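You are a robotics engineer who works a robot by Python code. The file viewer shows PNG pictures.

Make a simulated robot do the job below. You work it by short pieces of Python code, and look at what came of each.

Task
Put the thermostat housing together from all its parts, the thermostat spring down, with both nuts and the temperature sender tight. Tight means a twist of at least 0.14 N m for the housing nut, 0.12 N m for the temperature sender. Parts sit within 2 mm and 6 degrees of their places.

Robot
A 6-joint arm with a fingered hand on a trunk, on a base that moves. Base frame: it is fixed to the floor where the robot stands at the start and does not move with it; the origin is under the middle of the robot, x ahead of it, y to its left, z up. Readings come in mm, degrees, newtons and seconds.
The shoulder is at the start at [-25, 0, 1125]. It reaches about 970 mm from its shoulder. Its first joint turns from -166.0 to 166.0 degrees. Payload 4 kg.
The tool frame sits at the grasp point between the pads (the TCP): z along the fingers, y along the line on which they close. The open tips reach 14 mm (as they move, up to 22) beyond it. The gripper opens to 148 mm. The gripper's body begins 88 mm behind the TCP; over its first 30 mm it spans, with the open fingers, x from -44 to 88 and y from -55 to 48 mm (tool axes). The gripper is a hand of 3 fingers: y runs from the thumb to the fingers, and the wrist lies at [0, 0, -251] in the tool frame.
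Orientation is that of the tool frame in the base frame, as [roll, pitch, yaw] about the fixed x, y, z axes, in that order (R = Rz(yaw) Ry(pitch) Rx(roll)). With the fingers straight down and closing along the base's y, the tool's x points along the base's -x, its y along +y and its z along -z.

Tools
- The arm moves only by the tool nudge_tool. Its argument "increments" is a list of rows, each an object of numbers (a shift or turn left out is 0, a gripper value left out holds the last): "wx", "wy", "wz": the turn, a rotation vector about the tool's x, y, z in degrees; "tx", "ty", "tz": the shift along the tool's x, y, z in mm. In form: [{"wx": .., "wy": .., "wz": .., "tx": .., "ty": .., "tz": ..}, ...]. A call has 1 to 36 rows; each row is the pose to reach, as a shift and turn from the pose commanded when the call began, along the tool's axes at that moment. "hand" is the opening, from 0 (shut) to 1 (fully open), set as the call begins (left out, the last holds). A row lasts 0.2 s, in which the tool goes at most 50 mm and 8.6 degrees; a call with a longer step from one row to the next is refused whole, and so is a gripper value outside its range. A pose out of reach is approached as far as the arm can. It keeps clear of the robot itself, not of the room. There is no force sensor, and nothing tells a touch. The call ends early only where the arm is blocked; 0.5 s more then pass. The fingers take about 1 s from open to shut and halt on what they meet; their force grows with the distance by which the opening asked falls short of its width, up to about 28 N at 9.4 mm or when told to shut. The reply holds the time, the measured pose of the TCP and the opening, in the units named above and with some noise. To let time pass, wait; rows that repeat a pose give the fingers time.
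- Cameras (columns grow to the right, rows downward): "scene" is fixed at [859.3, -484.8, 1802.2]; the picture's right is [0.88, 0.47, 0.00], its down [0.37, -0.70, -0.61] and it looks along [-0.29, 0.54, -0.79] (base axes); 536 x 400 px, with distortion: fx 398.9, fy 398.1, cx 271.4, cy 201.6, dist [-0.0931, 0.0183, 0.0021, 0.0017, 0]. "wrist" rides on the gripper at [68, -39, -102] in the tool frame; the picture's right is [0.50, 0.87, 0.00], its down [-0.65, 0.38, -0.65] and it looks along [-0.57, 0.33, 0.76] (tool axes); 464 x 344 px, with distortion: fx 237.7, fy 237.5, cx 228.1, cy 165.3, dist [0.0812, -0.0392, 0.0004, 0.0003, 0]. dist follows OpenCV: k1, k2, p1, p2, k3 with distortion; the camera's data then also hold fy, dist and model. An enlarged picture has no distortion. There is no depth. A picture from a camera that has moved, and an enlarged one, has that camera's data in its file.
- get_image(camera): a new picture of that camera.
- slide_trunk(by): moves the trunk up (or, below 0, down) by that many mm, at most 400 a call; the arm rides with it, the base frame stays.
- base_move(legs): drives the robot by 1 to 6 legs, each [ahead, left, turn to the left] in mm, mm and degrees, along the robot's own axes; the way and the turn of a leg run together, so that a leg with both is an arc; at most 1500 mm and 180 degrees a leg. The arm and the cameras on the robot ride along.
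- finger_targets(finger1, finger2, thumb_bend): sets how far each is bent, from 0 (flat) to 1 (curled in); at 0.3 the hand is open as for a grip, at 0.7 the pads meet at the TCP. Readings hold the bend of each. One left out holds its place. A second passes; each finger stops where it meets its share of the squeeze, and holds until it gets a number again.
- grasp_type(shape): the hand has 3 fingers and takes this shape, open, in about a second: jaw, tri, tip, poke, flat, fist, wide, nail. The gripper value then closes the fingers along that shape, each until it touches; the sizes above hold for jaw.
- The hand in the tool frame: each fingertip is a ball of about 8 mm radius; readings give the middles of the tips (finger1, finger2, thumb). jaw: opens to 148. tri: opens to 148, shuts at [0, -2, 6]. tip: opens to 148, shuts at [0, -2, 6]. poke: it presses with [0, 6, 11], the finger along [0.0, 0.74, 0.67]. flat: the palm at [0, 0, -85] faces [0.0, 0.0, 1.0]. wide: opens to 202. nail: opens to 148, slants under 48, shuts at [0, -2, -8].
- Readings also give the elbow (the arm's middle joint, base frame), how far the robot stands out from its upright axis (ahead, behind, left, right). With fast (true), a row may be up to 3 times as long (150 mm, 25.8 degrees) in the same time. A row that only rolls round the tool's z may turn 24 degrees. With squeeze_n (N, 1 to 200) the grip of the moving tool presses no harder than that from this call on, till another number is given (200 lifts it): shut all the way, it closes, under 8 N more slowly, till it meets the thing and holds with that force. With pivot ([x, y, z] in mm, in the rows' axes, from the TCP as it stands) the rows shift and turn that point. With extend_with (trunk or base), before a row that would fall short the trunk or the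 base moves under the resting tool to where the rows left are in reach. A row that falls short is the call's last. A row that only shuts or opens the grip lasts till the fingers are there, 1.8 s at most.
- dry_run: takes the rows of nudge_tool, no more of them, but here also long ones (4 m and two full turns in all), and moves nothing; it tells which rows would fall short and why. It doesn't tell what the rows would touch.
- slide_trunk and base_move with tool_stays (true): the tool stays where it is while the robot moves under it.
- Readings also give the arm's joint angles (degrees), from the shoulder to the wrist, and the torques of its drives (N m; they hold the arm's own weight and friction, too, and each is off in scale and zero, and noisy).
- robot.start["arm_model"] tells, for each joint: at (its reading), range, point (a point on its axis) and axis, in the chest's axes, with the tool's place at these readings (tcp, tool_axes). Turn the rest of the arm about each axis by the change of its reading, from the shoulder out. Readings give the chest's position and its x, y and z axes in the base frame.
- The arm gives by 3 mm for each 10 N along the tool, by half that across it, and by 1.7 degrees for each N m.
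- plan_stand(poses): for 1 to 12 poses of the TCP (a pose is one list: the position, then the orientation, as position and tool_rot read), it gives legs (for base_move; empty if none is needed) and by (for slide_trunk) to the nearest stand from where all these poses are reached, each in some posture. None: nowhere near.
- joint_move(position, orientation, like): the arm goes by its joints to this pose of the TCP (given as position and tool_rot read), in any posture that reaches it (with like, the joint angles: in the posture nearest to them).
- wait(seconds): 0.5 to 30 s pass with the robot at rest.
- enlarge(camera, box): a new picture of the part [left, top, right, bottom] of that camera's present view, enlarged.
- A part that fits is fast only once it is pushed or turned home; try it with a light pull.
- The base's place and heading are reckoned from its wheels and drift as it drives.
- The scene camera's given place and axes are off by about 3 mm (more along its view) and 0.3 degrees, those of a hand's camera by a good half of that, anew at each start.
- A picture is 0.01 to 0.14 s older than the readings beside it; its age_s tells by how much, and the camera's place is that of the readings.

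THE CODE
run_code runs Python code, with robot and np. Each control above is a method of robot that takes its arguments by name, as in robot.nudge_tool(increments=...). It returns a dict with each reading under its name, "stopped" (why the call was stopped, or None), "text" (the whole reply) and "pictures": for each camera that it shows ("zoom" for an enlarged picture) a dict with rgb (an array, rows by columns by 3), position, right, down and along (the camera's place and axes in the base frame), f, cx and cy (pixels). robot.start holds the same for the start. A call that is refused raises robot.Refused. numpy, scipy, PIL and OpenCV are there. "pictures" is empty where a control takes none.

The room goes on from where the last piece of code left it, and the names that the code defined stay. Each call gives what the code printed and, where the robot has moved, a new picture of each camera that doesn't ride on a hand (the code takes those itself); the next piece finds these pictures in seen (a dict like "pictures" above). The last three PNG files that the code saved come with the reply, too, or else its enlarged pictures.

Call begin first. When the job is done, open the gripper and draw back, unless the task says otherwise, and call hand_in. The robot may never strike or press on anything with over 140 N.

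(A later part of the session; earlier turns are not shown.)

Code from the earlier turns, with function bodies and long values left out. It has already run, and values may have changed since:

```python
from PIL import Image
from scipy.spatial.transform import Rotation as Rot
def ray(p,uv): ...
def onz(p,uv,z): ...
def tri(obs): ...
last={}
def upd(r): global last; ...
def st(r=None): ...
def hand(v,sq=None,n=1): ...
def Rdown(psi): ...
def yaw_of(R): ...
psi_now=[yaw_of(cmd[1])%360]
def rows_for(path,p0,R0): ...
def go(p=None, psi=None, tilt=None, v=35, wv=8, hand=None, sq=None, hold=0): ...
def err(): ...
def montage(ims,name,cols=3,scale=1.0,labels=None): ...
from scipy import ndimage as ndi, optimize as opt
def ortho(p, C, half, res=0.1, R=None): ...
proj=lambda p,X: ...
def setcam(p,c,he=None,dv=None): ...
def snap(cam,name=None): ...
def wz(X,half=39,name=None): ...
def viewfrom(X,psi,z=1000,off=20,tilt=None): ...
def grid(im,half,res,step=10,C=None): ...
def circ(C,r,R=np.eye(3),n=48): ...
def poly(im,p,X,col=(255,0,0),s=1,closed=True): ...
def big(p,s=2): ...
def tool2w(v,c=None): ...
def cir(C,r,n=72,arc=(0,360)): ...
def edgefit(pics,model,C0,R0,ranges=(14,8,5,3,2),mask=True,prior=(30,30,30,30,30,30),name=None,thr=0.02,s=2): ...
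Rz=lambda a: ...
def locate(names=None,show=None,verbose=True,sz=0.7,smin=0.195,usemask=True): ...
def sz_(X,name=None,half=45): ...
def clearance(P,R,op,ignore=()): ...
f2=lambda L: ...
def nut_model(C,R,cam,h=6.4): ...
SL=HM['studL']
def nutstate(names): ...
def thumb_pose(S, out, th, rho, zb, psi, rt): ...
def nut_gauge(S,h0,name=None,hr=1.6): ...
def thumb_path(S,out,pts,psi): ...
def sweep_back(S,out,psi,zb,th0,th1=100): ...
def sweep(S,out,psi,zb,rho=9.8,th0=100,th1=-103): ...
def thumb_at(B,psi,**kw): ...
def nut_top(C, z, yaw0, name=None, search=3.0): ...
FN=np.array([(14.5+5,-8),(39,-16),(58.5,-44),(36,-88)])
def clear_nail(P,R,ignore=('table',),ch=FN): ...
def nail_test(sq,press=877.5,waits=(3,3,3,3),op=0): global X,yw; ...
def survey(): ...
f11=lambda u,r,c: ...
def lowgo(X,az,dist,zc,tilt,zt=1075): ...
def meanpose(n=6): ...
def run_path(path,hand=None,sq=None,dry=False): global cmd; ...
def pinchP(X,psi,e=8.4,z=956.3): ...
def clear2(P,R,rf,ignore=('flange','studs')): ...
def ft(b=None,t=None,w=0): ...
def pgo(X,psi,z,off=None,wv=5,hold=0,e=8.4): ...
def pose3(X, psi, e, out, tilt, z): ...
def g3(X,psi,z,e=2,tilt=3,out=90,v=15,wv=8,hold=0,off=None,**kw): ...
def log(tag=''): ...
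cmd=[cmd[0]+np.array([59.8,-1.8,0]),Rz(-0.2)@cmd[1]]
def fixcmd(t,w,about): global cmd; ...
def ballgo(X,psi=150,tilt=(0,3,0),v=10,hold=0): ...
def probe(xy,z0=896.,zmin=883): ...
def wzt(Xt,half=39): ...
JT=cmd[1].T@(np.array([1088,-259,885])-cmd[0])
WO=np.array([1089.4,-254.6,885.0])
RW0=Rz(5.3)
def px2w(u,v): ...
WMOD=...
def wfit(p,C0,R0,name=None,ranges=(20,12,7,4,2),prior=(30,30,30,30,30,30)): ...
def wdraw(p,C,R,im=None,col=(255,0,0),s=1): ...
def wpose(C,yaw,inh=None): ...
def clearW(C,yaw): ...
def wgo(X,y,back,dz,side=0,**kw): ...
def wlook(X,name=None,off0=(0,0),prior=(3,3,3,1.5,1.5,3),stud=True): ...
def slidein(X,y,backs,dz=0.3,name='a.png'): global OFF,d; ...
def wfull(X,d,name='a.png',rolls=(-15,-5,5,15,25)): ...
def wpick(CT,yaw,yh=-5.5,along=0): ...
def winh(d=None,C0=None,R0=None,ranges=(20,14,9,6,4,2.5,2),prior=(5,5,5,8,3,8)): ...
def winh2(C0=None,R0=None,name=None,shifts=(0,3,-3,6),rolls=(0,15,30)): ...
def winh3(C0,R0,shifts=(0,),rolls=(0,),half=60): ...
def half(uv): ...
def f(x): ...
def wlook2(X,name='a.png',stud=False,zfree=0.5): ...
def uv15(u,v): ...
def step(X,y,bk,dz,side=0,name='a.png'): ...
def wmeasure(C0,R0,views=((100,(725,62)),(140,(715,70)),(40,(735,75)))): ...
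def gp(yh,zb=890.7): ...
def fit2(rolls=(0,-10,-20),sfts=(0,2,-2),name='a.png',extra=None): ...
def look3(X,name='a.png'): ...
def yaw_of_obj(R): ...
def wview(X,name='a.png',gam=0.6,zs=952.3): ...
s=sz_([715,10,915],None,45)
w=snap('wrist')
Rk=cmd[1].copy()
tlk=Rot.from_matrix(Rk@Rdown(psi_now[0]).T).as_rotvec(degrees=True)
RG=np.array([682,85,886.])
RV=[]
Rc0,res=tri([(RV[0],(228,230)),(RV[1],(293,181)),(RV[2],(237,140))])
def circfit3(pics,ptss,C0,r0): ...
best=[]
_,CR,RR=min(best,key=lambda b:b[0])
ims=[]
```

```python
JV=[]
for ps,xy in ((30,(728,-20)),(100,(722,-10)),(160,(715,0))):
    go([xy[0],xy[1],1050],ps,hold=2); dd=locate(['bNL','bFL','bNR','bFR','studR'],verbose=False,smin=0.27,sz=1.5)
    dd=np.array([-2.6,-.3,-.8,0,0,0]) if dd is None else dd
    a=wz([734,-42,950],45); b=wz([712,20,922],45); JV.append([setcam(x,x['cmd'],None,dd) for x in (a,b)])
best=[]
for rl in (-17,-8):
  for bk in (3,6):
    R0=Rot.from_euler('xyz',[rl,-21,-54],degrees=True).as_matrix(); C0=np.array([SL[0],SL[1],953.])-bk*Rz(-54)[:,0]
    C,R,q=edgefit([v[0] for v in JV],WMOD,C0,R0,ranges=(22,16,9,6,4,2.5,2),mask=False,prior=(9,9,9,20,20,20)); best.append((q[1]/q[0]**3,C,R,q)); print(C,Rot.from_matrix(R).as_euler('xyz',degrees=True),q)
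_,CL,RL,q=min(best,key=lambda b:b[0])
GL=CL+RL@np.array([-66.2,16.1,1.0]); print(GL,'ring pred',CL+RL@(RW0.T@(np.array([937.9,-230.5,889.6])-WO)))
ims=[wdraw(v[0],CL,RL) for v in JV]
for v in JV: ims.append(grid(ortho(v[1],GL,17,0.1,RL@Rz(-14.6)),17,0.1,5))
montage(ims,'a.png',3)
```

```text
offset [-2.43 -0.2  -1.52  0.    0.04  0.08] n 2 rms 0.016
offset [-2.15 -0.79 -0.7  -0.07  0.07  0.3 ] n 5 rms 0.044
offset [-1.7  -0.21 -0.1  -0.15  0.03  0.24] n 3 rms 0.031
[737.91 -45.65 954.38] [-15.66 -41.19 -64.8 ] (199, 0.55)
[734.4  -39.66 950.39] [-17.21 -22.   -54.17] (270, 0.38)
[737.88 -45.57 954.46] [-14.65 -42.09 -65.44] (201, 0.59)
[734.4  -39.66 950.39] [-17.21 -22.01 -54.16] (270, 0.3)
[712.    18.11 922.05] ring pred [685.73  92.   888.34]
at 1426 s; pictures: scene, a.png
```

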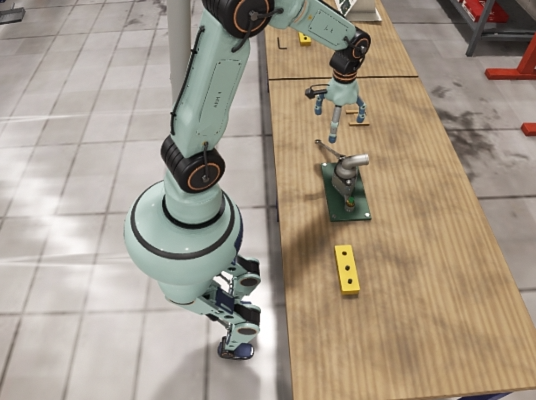

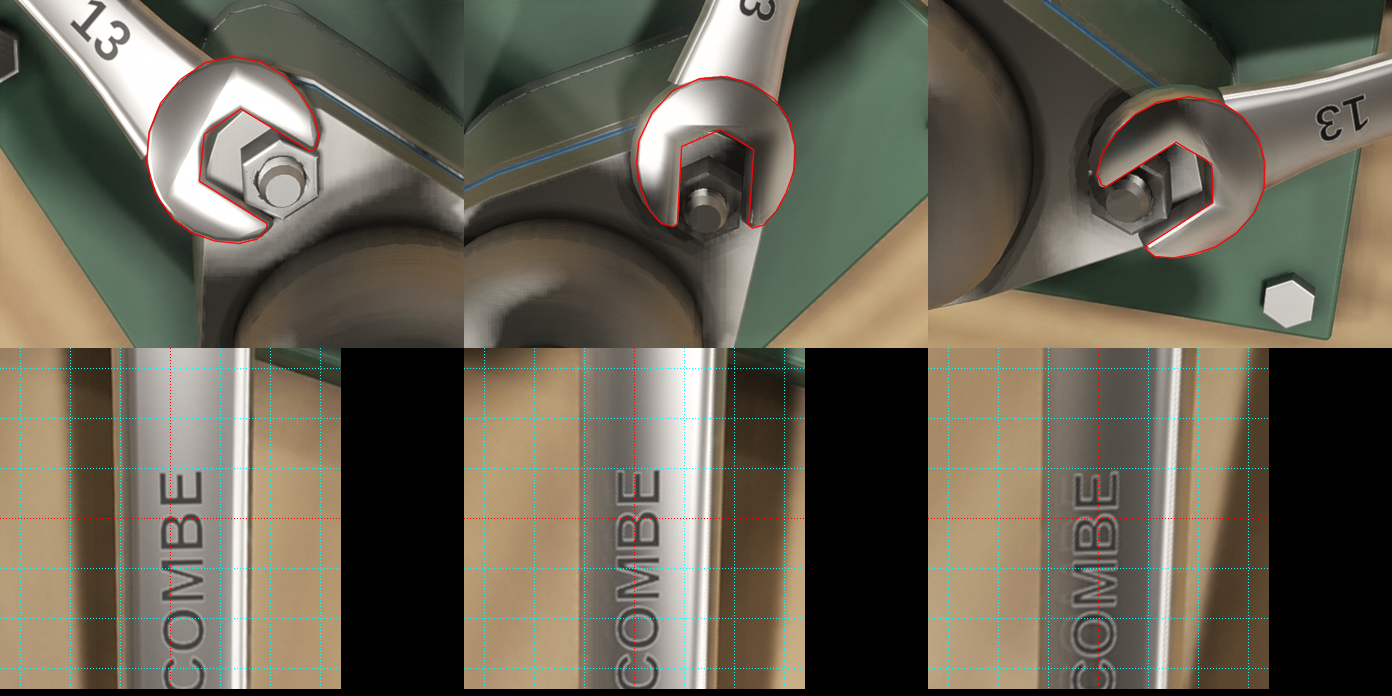

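```python
HV=[]
for ps in (160,80):
    viewfrom([825,185,890],ps,1010,30); a=wz([825,185,890],90); HV.append(setcam(a,a['cmd'],None,np.array([-2.4,-.3,-.8,0,0,0])))
Image.fromarray(big(HV[0],2)).save('a.png'); Image.fromarray(big(HV[1],2)).save('b.png')
```

```text
at 1430 s; pictures: scene, a.png, b.png
```

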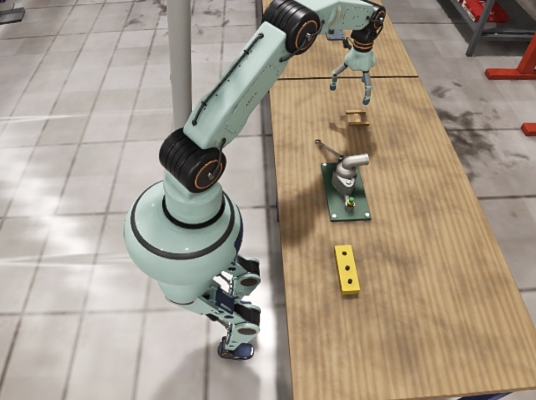

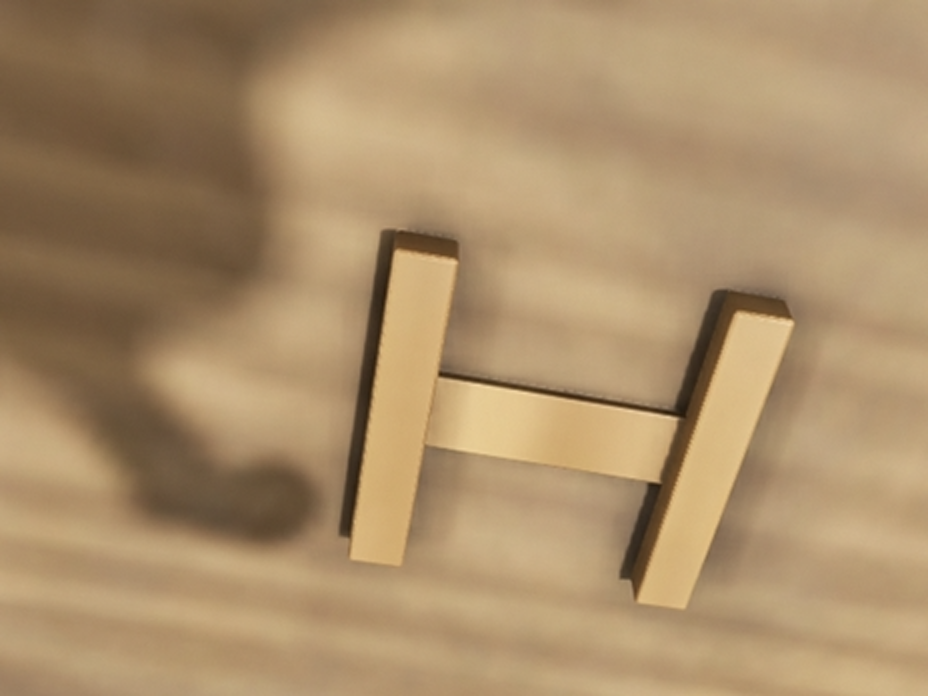

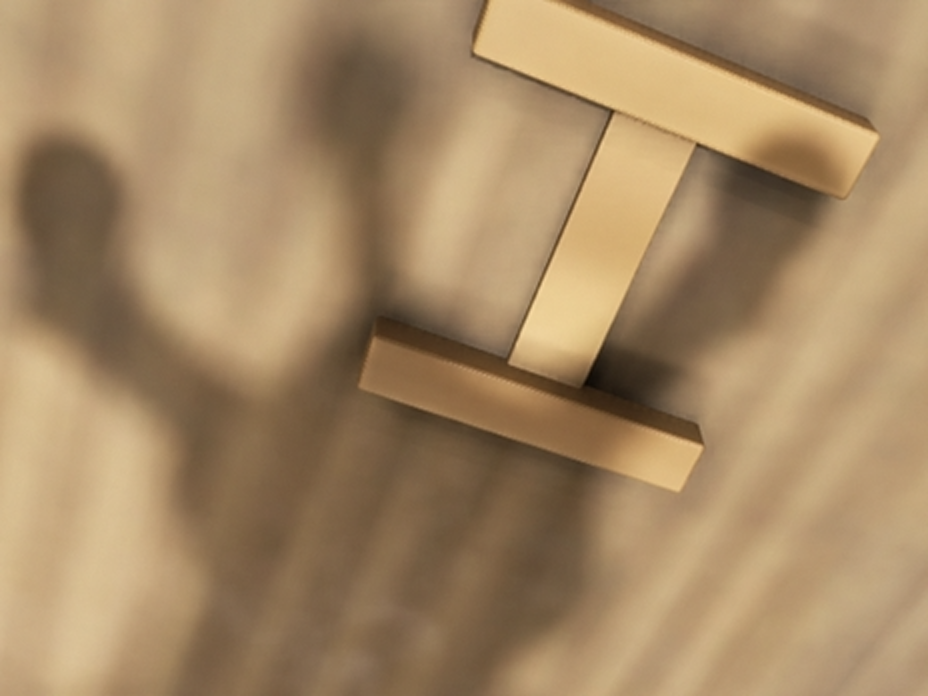

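```python
for a,b in (((396,250),(359,386)),((458,259),(374,335)),((350,558),(681,491)),((402,565),(704,445)),((735,311),(473,55)),((636,602),(845,198)),((686,608),(879,135))):
    print(tri([(HV[0],half(a)),(HV[1],half(b))]))
print(onz(HV[0],half((440,377)),883),onz(HV[0],half((660,483)),883))
```

```text
(array([806.28, 169.25, 889.7 ]), [0.23, 0.23])
(array([805.83, 180.65, 889.99]), [0.24, 0.24])
(array([876.91, 168.86, 888.81]), [0.03, 0.03])
(array([876.4 , 180.41, 889.08]), [0.2, 0.2])
(array([806.37, 233.52, 890.6 ]), [0.23, 0.23])
(array([876.86, 233.82, 889.41]), [0.41, 0.41])
(array([876.43, 245.28, 889.69]), [0.32, 0.32])
[833.55 181.63 883.  ] [849.88 232.21 883.  ]
at 1430 s; pictures: none, as the robot has not moved
```

```python
nL=RL[:,2]; RH=RL@Rz(-14.6)      # handle frame: x toward the jaw
GLc=GL+1.7*nL-0.6*RH[:,1]
# true handle direction from the jaw and the ring
hx=(CL-np.array([684.8,91.7,892.5])+4.6*nL); hx/=np.linalg.norm(hx); print(hx,RH[:,0])
nL2=nL-hx*(nL@hx); nL2/=np.linalg.norm(nL2); RH=np.c_[hx,np.cross(nL2,hx),nL2]
Rg=RH@Rdown(180); PS=yaw_of(Rg); tl=Rot.from_matrix(Rg@Rdown(PS).T).as_rotvec(degrees=True); print(PS,tl)
OFF=np.array([2.2,0.6,0.8])
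def gl(up,yh=-4.8): return GLc+nL2*(0.4+up)-yh*Rg[:,1]-Rg@[0,0,-7.8]+OFF
for up in (0,20,50): print(clear_nail(gl(up),Rg,ignore=(),ch=FN+[[8,0],[8,0],[5,0],[0,0]]))
go([720,70,1030],PS)
upd(robot.grasp_type(shape='nail')); hand(42/148,5,3)
print(robot.dry_run(increments=rows_for([(gl(u_),Rg) for u_ in (70,20,0)],cmd[0],cmd[1]))['text'])
go(gl(70),PS,tilt=tl,v=20); go(gl(14),PS,tilt=tl,v=12,hold=2); st(); log()
b=wz(GLc,70); im=big(b,1)
for s_ in (-6.75,0,6.75): poly(im,b,np.array([GLc-(3*nL2 if s_ else 0)+s_*RH[:,1]+k*hx for k in (-25,25)])+OFF,closed=False)
p=wz(CL,45); montage([im,wdraw(p,CL+OFF,RL),sz_(GLc,None,45)],'a.png',3)
```

```text
[ 0.33 -0.85  0.41] [ 0.31 -0.85  0.43]
111.05086478323646 [-26.4    1.69  -2.36]
(np.float64(21.0), 'table')
(np.float64(36.6), 'flange')
(np.float64(61.1), 'flange')
every row is in reach
fingertips at the last pose, as now bent (base frame): [[596.0, 408.0, 911.0], [631.0, 379.0, 931.0], [584.0, 362.0, 928.0]]
t 1438.2 pos [714.3   21.59 927.3 ] rpy [-168.8   24.3  111.3] open 41.7 nail bend [0.63, 0.63, 0.52] q [-43.0, 33.5, 0.0, 100.8, -26.4, 63.0, 39.5]
 t 1438.2 psi 111.1 z 929.5 err [-4.2 -2.  -2.2] tq [ -2.96 -19.08  -4.98  -0.32   0.43  -0.1 ] r [28.8 29.2 28.5] tz [-8.9 -7.8 -7.4]
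at 1438 s; pictures: scene, a.png
```

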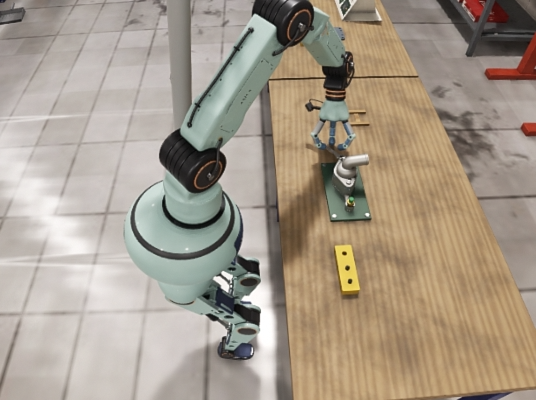

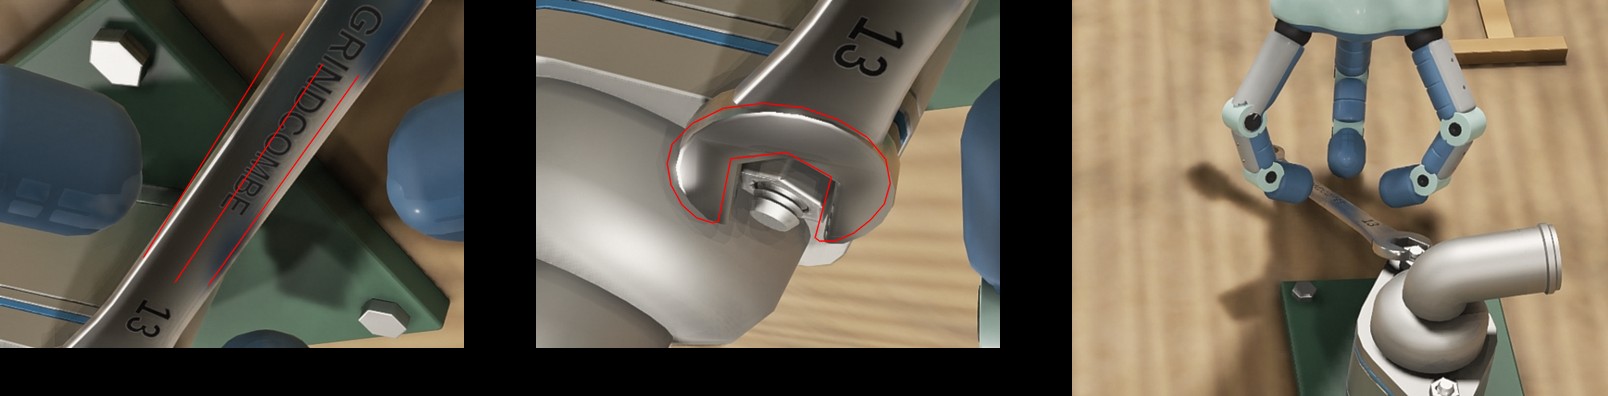

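```python
OFF=np.array([3.4,1.4,2.0])
go(gl(0),PS,tilt=tl,v=4,hold=2); log(); ims=[wzt([0,-5,-4],70)]
p=wz(CL+OFF,45); ims.append(wdraw(p,CL+OFF,RL))
hand(0,5,1); log('closed')
for i in range(3): upd(robot.wait(seconds=0.5)); log()
ims.append(wzt([0,-5,-4],70)); p=wz(CL+OFF,45); ims.append(wdraw(p,CL+OFF,RL)); montage(ims,'a.png',2)
```

```text
t 1439.6 psi 111.1 z 918.2 err [-3.2 -1.8 -1.3] tq [ -2.95 -19.08  -4.86  -0.31   0.42  -0.02] r [28.8 29.2 28.5] tz [-8.9 -7.8 -7.4]
closed t 1441.3 psi 111.1 z 918.2 err [-3.  -1.5 -1. ] tq [ -2.71 -18.04  -4.83  -0.27   0.61  -0.13] r [ 8.8 11.1 19.6] tz [-8.3 -8.1 -7.4]
 t 1441.8 psi 111.1 z 918.2 err [-4.6 -0.9 -0.1] tq [ -2.29 -17.92  -4.68  -0.43   0.3   -0.05] r [ 7.8  8.9 19.5] tz [-7.5 -7.5 -6.9]
 t 1442.3 psi 111.1 z 918.2 err [-4.7 -1.  -0.4] tq [ -2.32 -18.11  -5.09  -0.51   0.22  -0.04] r [ 8.9  8.9 19.5] tz [-9.1 -7.5 -6.9]
 t 1442.8 psi 111.1 z 918.2 err [-4.6 -1.1 -0.4] tq [ -2.44 -18.21  -4.98  -0.52   0.19  -0.06] r [ 8.9  8.9 19.5] tz [-9.1 -7.5 -6.9]
at 1443 s; pictures: scene, a.png
```

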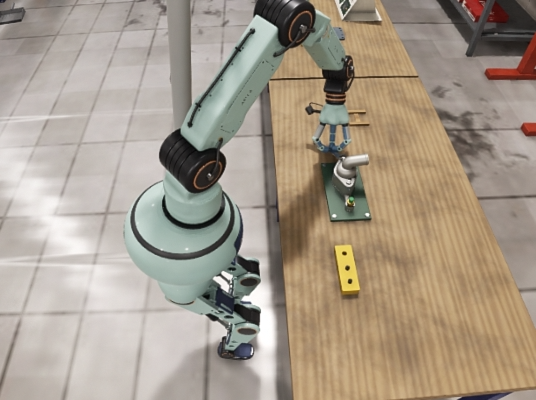

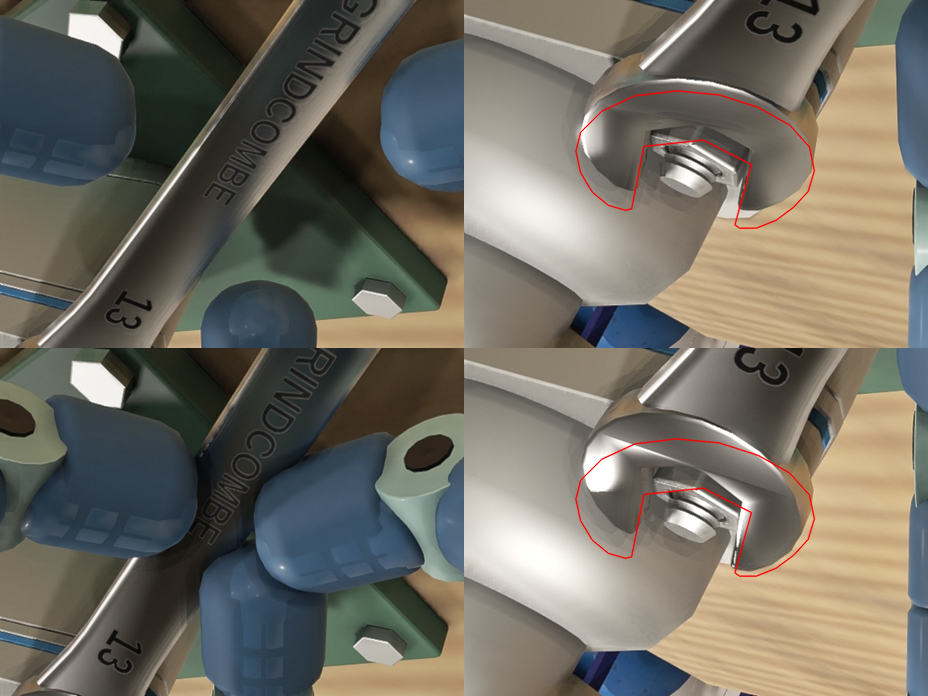

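```python
ims=[wzt(JT,55)]
go(gl(4),PS,tilt=tl,v=2,hold=1); log(); ims.append(wzt(JT,55))
upd(robot.wait(seconds=1)); log(); ims.append(wzt(JT,55)); ims.append(sz_(GLc,None,45)); montage(ims,'a.png',2)
```

```text
t 1443.5 psi 111.1 z 921.8 err [-3.1 -0.8  0.1] tq [ -2.96 -19.08  -5.42  -0.32   0.61  -0.1 ] r [ 8.9  8.9 18.5] tz [-9.1 -7.5 -6.8]
 t 1444.5 psi 111.1 z 921.8 err [-3.1 -0.9  0. ] tq [ -2.75 -18.81  -5.25  -0.34   0.55  -0.07] r [ 8.9  8.9 18.5] tz [-9.1 -7.5 -6.8]
at 1445 s; pictures: scene, a.png
```

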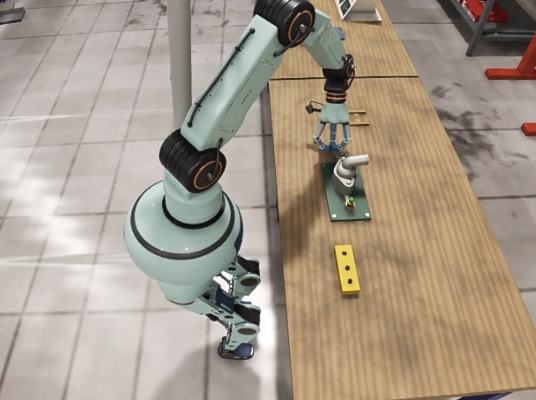

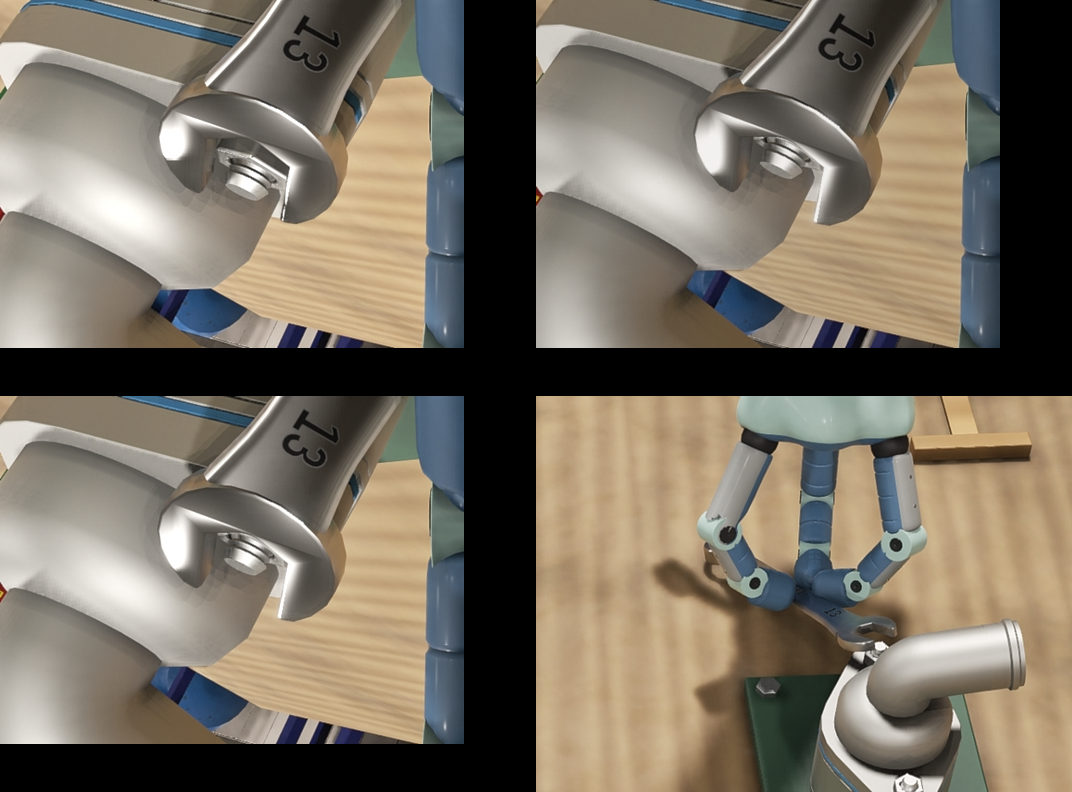

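```python
go(gl(10),PS,tilt=tl,v=3); go(gl(10)+[-5,45,0],PS,tilt=tl,v=10)
go(np.r_[cmd[0][0],cmd[0][1]+8,912],PS,tilt=[0,0,0],v=6,wv=4,hold=1); log()
go([770,150,908],95,v=14); OFF=np.array([2.4,0.3,0.8])
go(np.array([825,200,904])+OFF,90,v=12,hold=1); log()
montage([wzt(JT,55),snap('wrist'),sz_([820,200,895],None,45)],'a.png',3)
```

```text
t 1448.7 psi 111.1 z 912.0 err [-3.9 -0.3 -2.6] tq [ -2.08 -17.69  -5.22  -0.11   0.02  -0.1 ] r [ 8.3  8.9 18.5] tz [-9.2 -7.5 -6.8]
 t 1452.4 psi 90 z 904.8 err [-4.  -1.1  0.3] tq [ -3.   -23.68  -6.79  -0.17  -0.05  -0.1 ] r [ 8.3  8.9 18.5] tz [-9.2 -7.5 -6.8]
at 1452 s; pictures: scene, a.png
```

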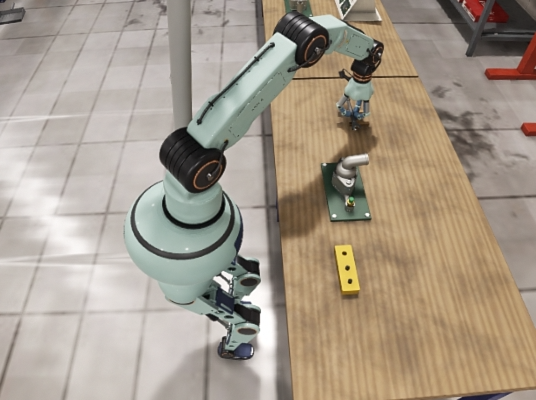

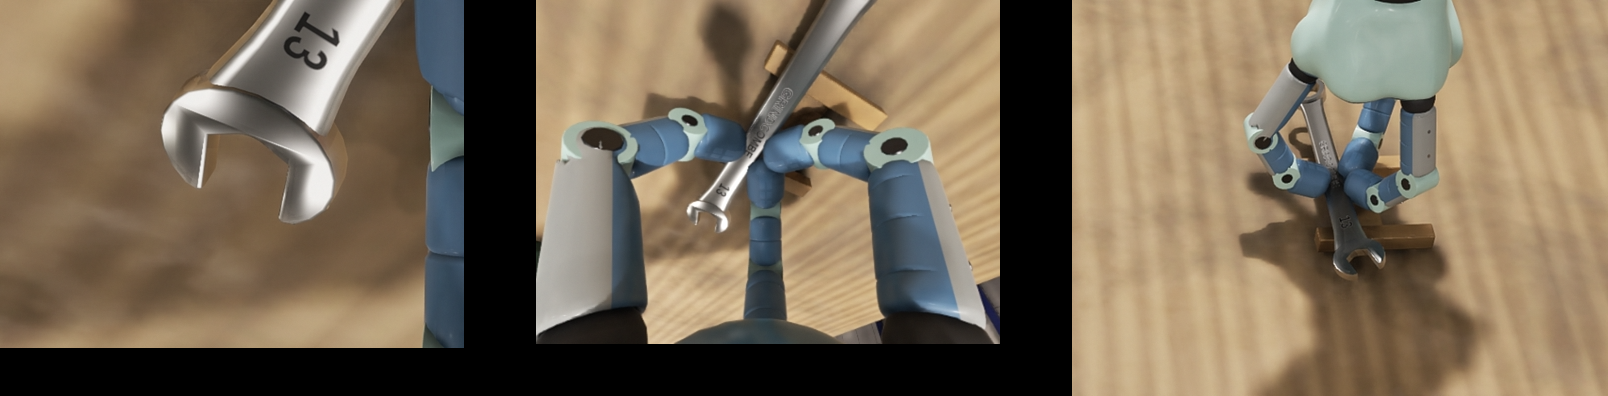

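```python
for z in (897,893,891):
    go(np.array([830,200,z])+OFF,90,v=4,hold=1); log()
hand(36/148,5,3); go(cmd[0]+[0,0,40],90,v=8)
upd(robot.grasp_type(shape='jaw')); hand(120/148,200,2)
RG=np.array([820,284,898.]); RV=[]
for ps in (100,170,30):
    viewfrom(RG+[-8,-8,0],ps,965,10); a=wz(RG,45); RV.append(setcam(a,a['cmd'],None,np.r_[-OFF,0,0,0])); print(err())
montage(RV,'a.png',3); sz_([820,210,895],'b.png',45);
```

```text
t 1453.2 psi 90 z 897.8 err [-2.9 -0.6 -1.5] tq [ -3.29 -24.3   -6.71  -0.13  -0.05  -0.09] r [ 8.3  8.9 18.5] tz [-9.2 -7.5 -6.8]
 t 1453.7 psi 90 z 893.8 err [-2.7 -0.9 -3.2] tq [ -3.13 -24.29  -6.55  -0.2    0.04  -0.02] r [ 8.3  8.9 18.5] tz [-9.2 -7.5 -6.8]
 t 1454.2 psi 90 z 891.8 err [-4.1 -0.9  0. ] tq [ -2.91 -21.6   -6.13  -0.1    0.18  -0.08] r [ 8.9  8.5 19.3] tz [-9.3 -8.7 -8.3]
(array([-4.59,  0.13, -1.5 ]), array([-0.2 , -0.03, -0.1 ]))
(array([-3.65, -0.39, -2.3 ]), array([-0.33, -0.15,  0.2 ]))
(array([-4.01, -1.04, -2.4 ]), array([-0.09, -0.05,  0.2 ]))
at 1467 s; pictures: scene, a.png, b.png
```

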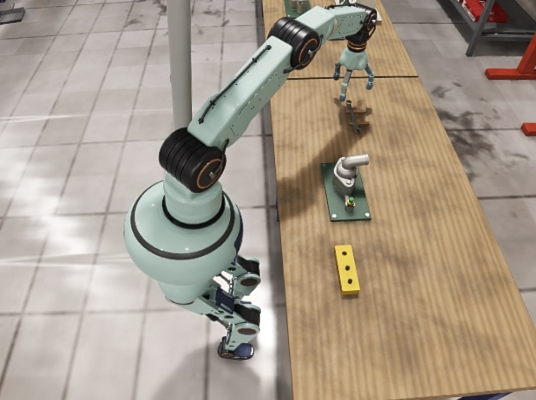

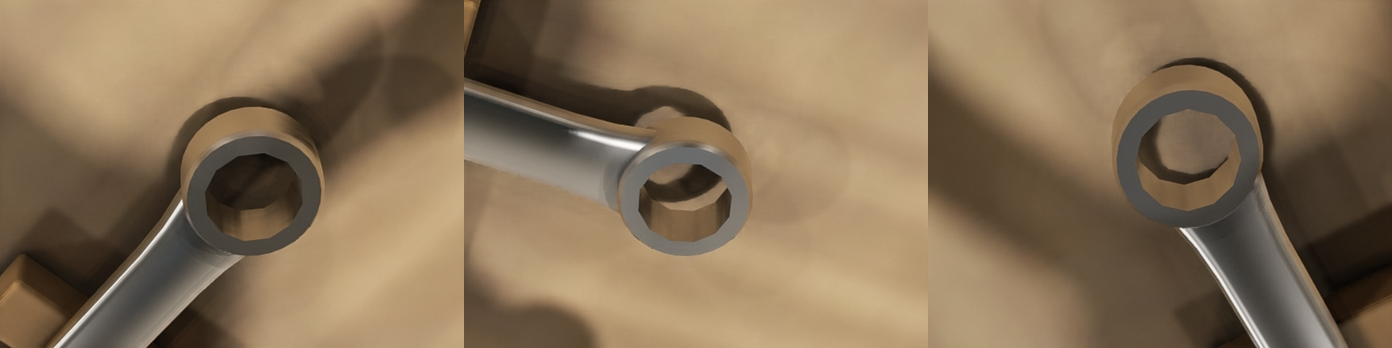

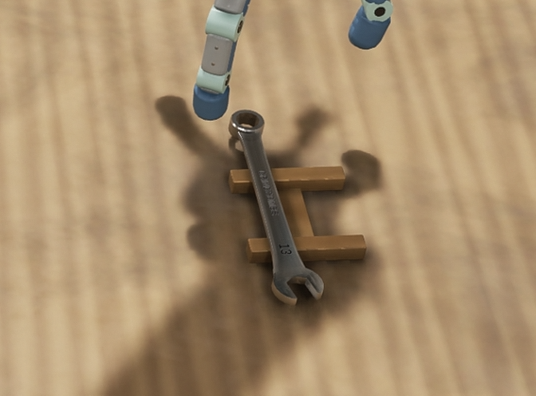

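```python
Rc0,res=tri([(RV[0],(254,196)),(RV[1],(221,203)),(RV[2],(260,158))]); print(Rc0,res)
ims=[]; 
for p in RV:
    C,R,q=edgefit([p],cir((0,0,0),7.35,36)+cir((0,0,0),9.85,48),Rc0,np.eye(3),ranges=(6,4,3,2),mask=False,prior=(9,9,1,30,30,1)); print(C,R[:,2],q)
    im=big(p,2)
    for r_,z_,col in ((7.35,0,(255,0,0)),(9.85,0,(0,255,0)),(10.5,-1,(0,255,255)),(10.5,-8.5,(0,0,255))): poly(im,p,circ(C+R[:,2]*z_,r_,R),col,2)
    c=(proj(p,C)[0]*2).astype(int); ims.append(im[max(c[1]-230,0):c[1]+230,max(c[0]-230,0):c[0]+230])
montage(ims,'a.png',3)
go([825,215,965],80,hold=2); p=wz([822,133,896],45); pc=setcam(p,p['cmd'],None,np.r_[-OFF,0,0,0]); s=sz_([822,133,896],None,45); best=[]
for dx in (0,3,-3):
    C,R,q=edgefit([pc,s],WMOD,np.array([822+dx,133,895.]),Rz(-75),ranges=(20,14,9,6,4,2.5,2),mask=False,prior=(9,9,3,5,3,8)); best.append((q[1]/q[0]**3,C,R,q))
_,CH,RHw,q=min(best,key=lambda b:b[0]); print(CH,Rot.from_matrix(RHw).as_euler('xyz',degrees=True),q, 'ring in wrench frame',RHw.T@(Rc0-CH))
montage([wdraw(pc,CH,RHw),wdraw(s,CH,RHw)],'b.png',2)
```

```text
[822.39 283.7  898.48] [0.33, 0.2, 0.34]
[820.71 284.61 902.52] [ 0.03 -0.01  1.  ] (84, 0.22)
[820.12 282.6  902.97] [ 0.04 -0.    1.  ] (83, 0.28)
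[823.08 285.72 903.43] [ 0.03 -0.    1.  ] (84, 0.26)
[827.22 132.61 895.62] [ -1.07  -0.02 -73.58] (178, 0.64) ring in wrench frame [-146.3    38.02    3.62]
at 1469 s; pictures: scene, a.png, b.png
```

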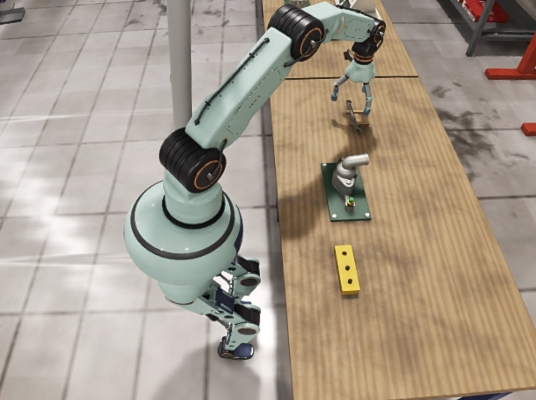

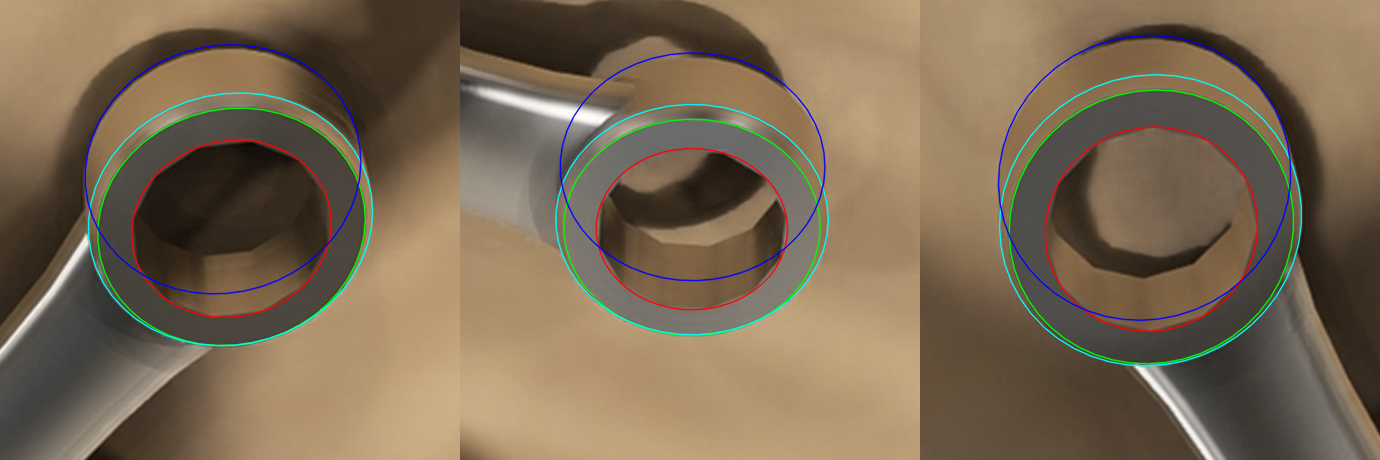

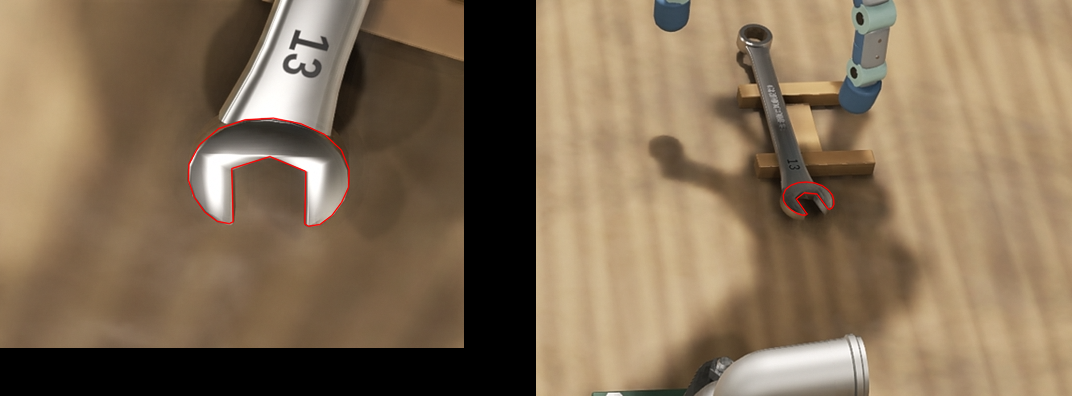

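```python
PS=91.8-98; PR=np.array([822.4,283.7,899.6])+OFF
go([PR[0],PR[1],960],PS); hand(34/148,14,3)
go(PR+[0,0,18],PS,v=15,hold=2); log()
p=wz(Rc0+OFF,50); C,R,q=edgefit([p],cir((0,0,0),7.53,36)+cir((0,0,0),10.1,48),Rc0+OFF,np.eye(3),ranges=(14,9,6,4,3,2),mask=False,prior=(9,9,9,30,30,1)); print(C-Rc0,q)
im=big(p,1); poly(im,p,circ(Rc0+OFF,10.1)); poly(im,p,circ(C,10.1,R),(0,255,0)); montage([im,snap('wrist')],'a.png',2,1.4)
```

```text
t 1475.6 psi -6.2 z 918.4 err [-4.4  0.2 -2.9] tq [ -3.69 -25.55  -7.08  -0.19  -0.07  -0.06] r [24.3 25.6 24.7] tz [5.6 6.6 5.8]
[ 2.92 -0.23  1.12] (84, 0.22)
at 1476 s; pictures: scene, a.png
```

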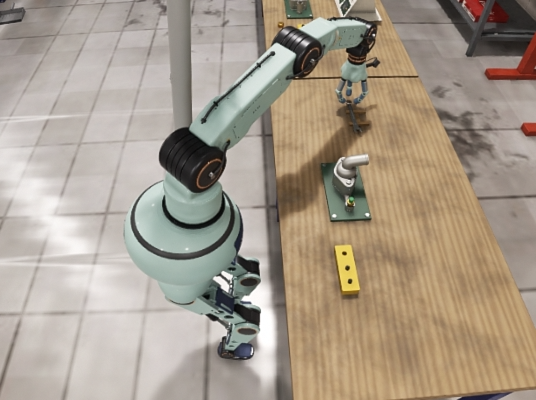

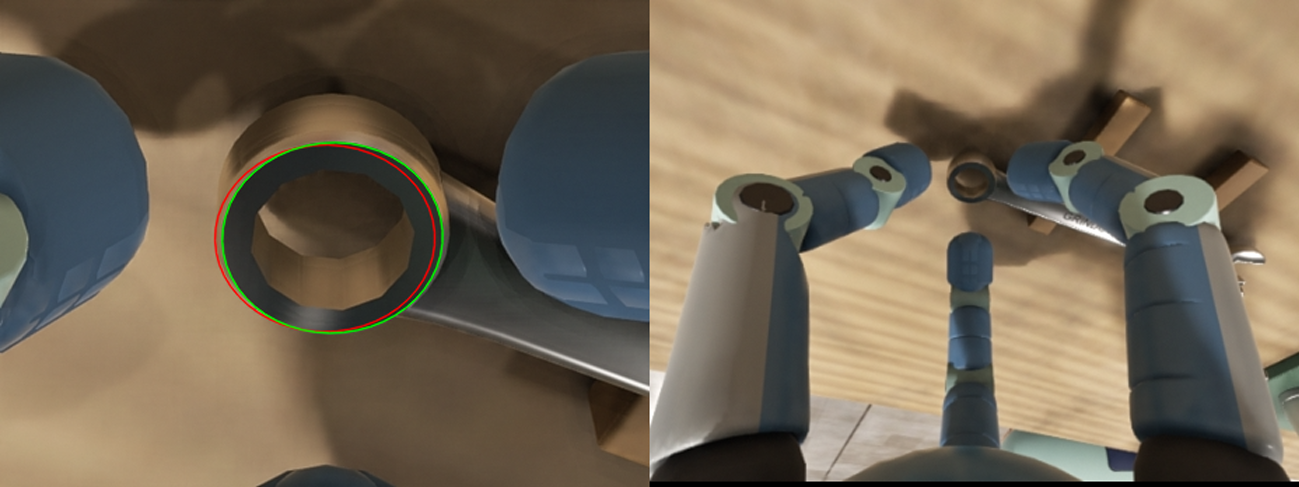

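```python
OFF=np.array([2.9,-0.2,1.1]); PR=np.array([822.4,283.7,899.6])+OFF
go(PR,PS,v=5,hold=2); log(); ims=[wzt([0,0,2],55)]
hand(0,14,1); log('closed'); upd(robot.wait(seconds=1)); log(); print(last['opening']); ims.append(wzt([0,0,2],55))
go(PR+[0,0,8],PS,v=4,hold=1); log('lift'); ims.append(wzt([0,0,2],55)); ims.append(sz_([824,210,900],None,45))
montage(ims,'a.png',2)
```

```text
t 1476.9 psi -6.2 z 900.7 err [-3.8 -0.9 -1.2] tq [ -4.03 -25.91  -6.96  -0.18  -0.08  -0.02] r [24.3 25.6 24.7] tz [5.6 6.6 5.8]
closed t 1478.4 psi -6.2 z 900.7 err [-3.9 -0.8 -1.3] tq [ -3.69 -25.43  -7.17  -0.16  -0.05  -0.05] r [15.4 16.  14.2] tz [6.  4.8 5.2]
 t 1479.4 psi -6.2 z 900.7 err [-3.9 -0.7 -1.2] tq [ -3.48 -25.55  -7.28  -0.19  -0.06  -0.05] r [15.4 16.  14.2] tz [6.  4.8 5.2]
17.8
lift t 1480.1 psi -6.2 z 908.7 err [-3.2 -1.1 -1. ] tq [ -3.71 -25.33  -7.47  -0.11   0.05  -0.09] r [16.2 16.5 12.4] tz [5.3 4.8 4.6]
at 1480 s; pictures: scene, a.png
```

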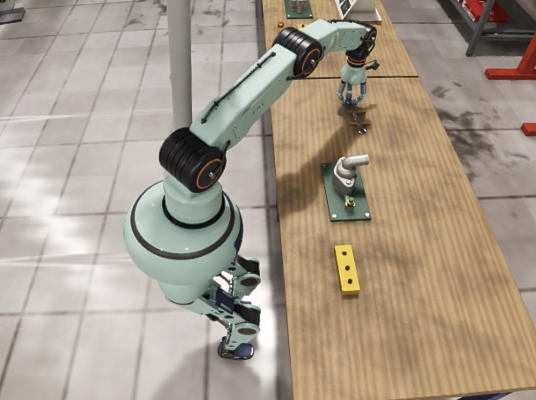

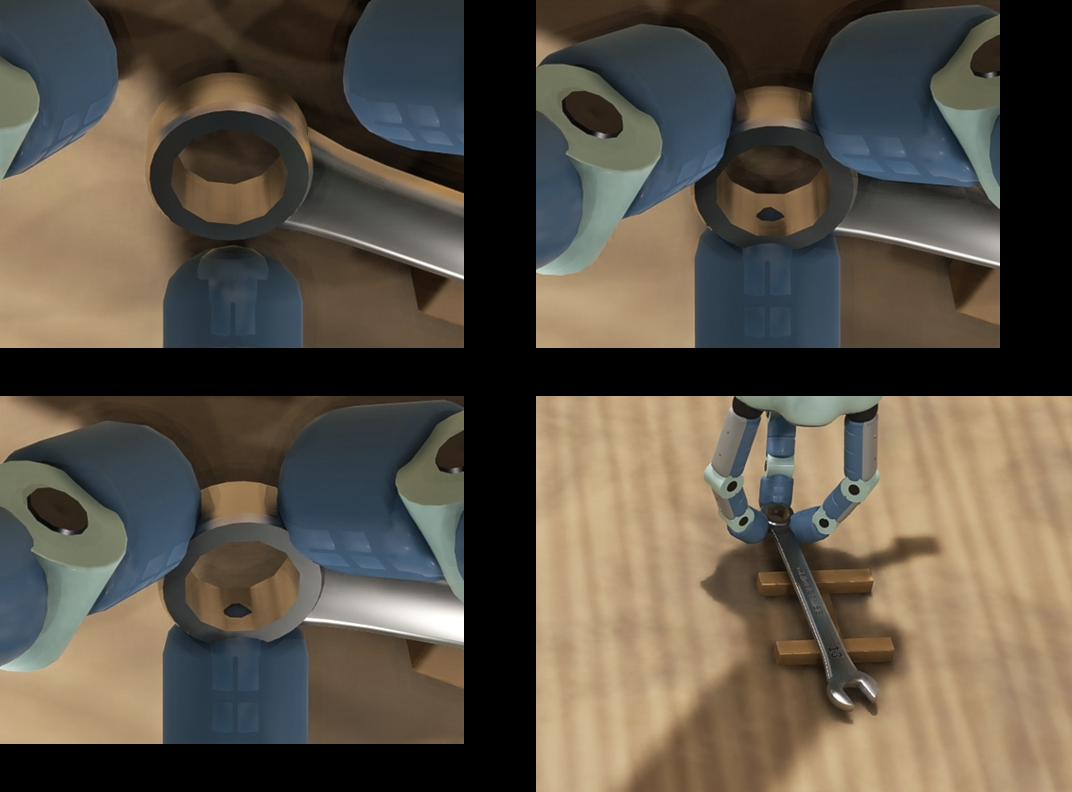

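```python
ims=[]
go(PR+[0,0,25],PS,v=6,hold=1); log(); ims.append(sz_([830,200,905],None,45))
upd(robot.wait(seconds=2)); log(); ims.append(sz_([830,200,905],None,45))
ims.append(wzt([0,0,2],55)); ims.append(snap('wrist')); montage(ims,'a.png',2)
```

```text
t 1481.2 psi -6.2 z 925.7 err [-5.1 -0.6 -1.7] tq [ -3.69 -25.23  -7.77  -0.21   0.13  -0.07] r [15.1 16.5 12.4] tz [5.4 4.8 4.6]
 t 1483.2 psi -6.2 z 925.7 err [-5.1 -0.5 -2. ] tq [ -3.36 -25.64  -7.35  -0.23   0.05  -0.04] r [15.1 16.5 12.4] tz [5.4 4.8 4.6]
at 1483 s; pictures: scene, a.png
```

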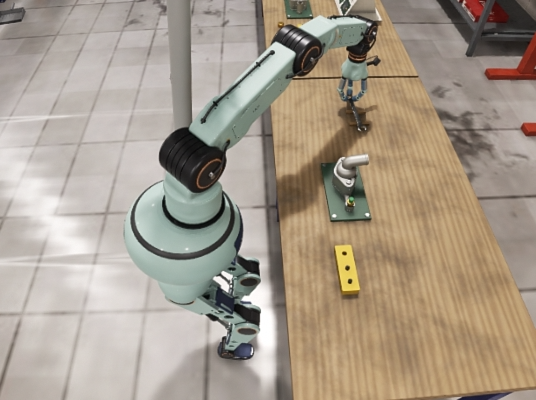

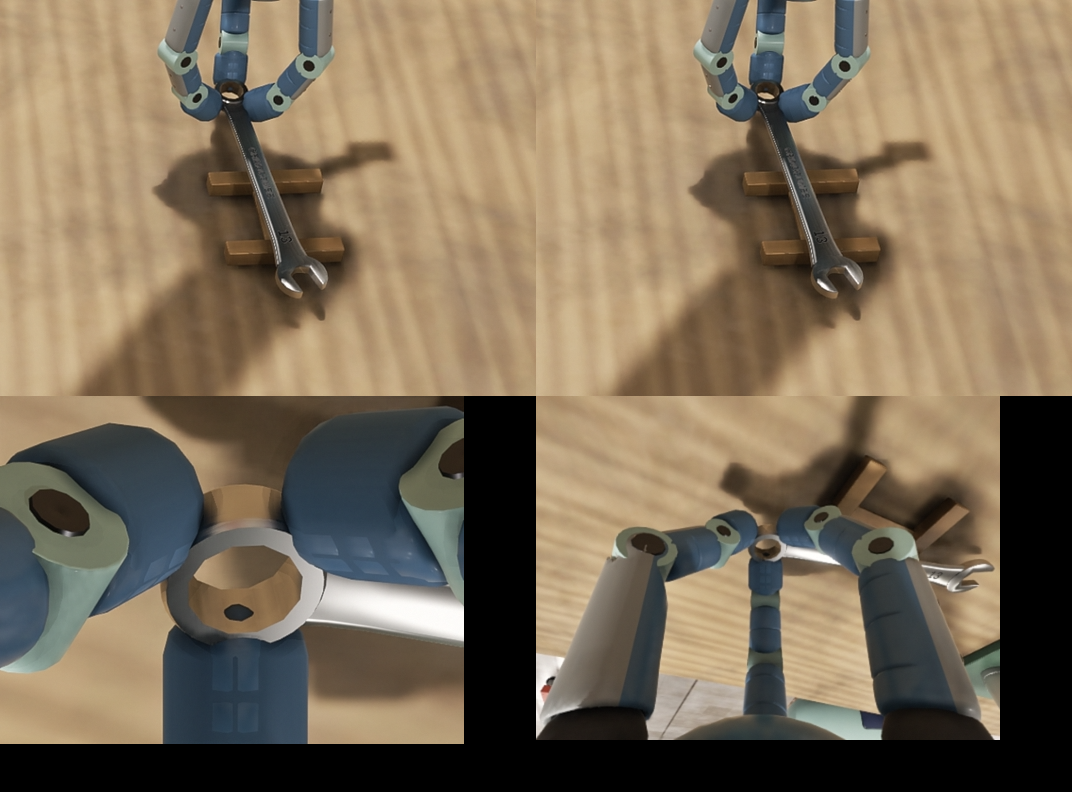

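```python
w=snap('wrist'); s=sz_([840,140,910],None,45)
o,v=ray(w,(972-536,575-396)); RingC=tool2w([0,1,2]); 
ts=np.arange(150,280,0.5); X=o+ts[:,None]*v; Cj=X[np.abs(np.linalg.norm(X-RingC,axis=1)-151.2).argmin()]; print(Cj,cmd[1].T@(Cj-cmd[0]))
p=wz(Cj,39); Image.fromarray(big(p,2)).save('a.png'); Image.fromarray(big(s,2)).save('b.png'); print(proj(s,Cj-OFF)*2)
```

```text
[845.27 133.97 903.65] [ 36.   146.5   22.05]
[[537.52 432.43]]
at 1483 s; pictures: a.png, b.png
```

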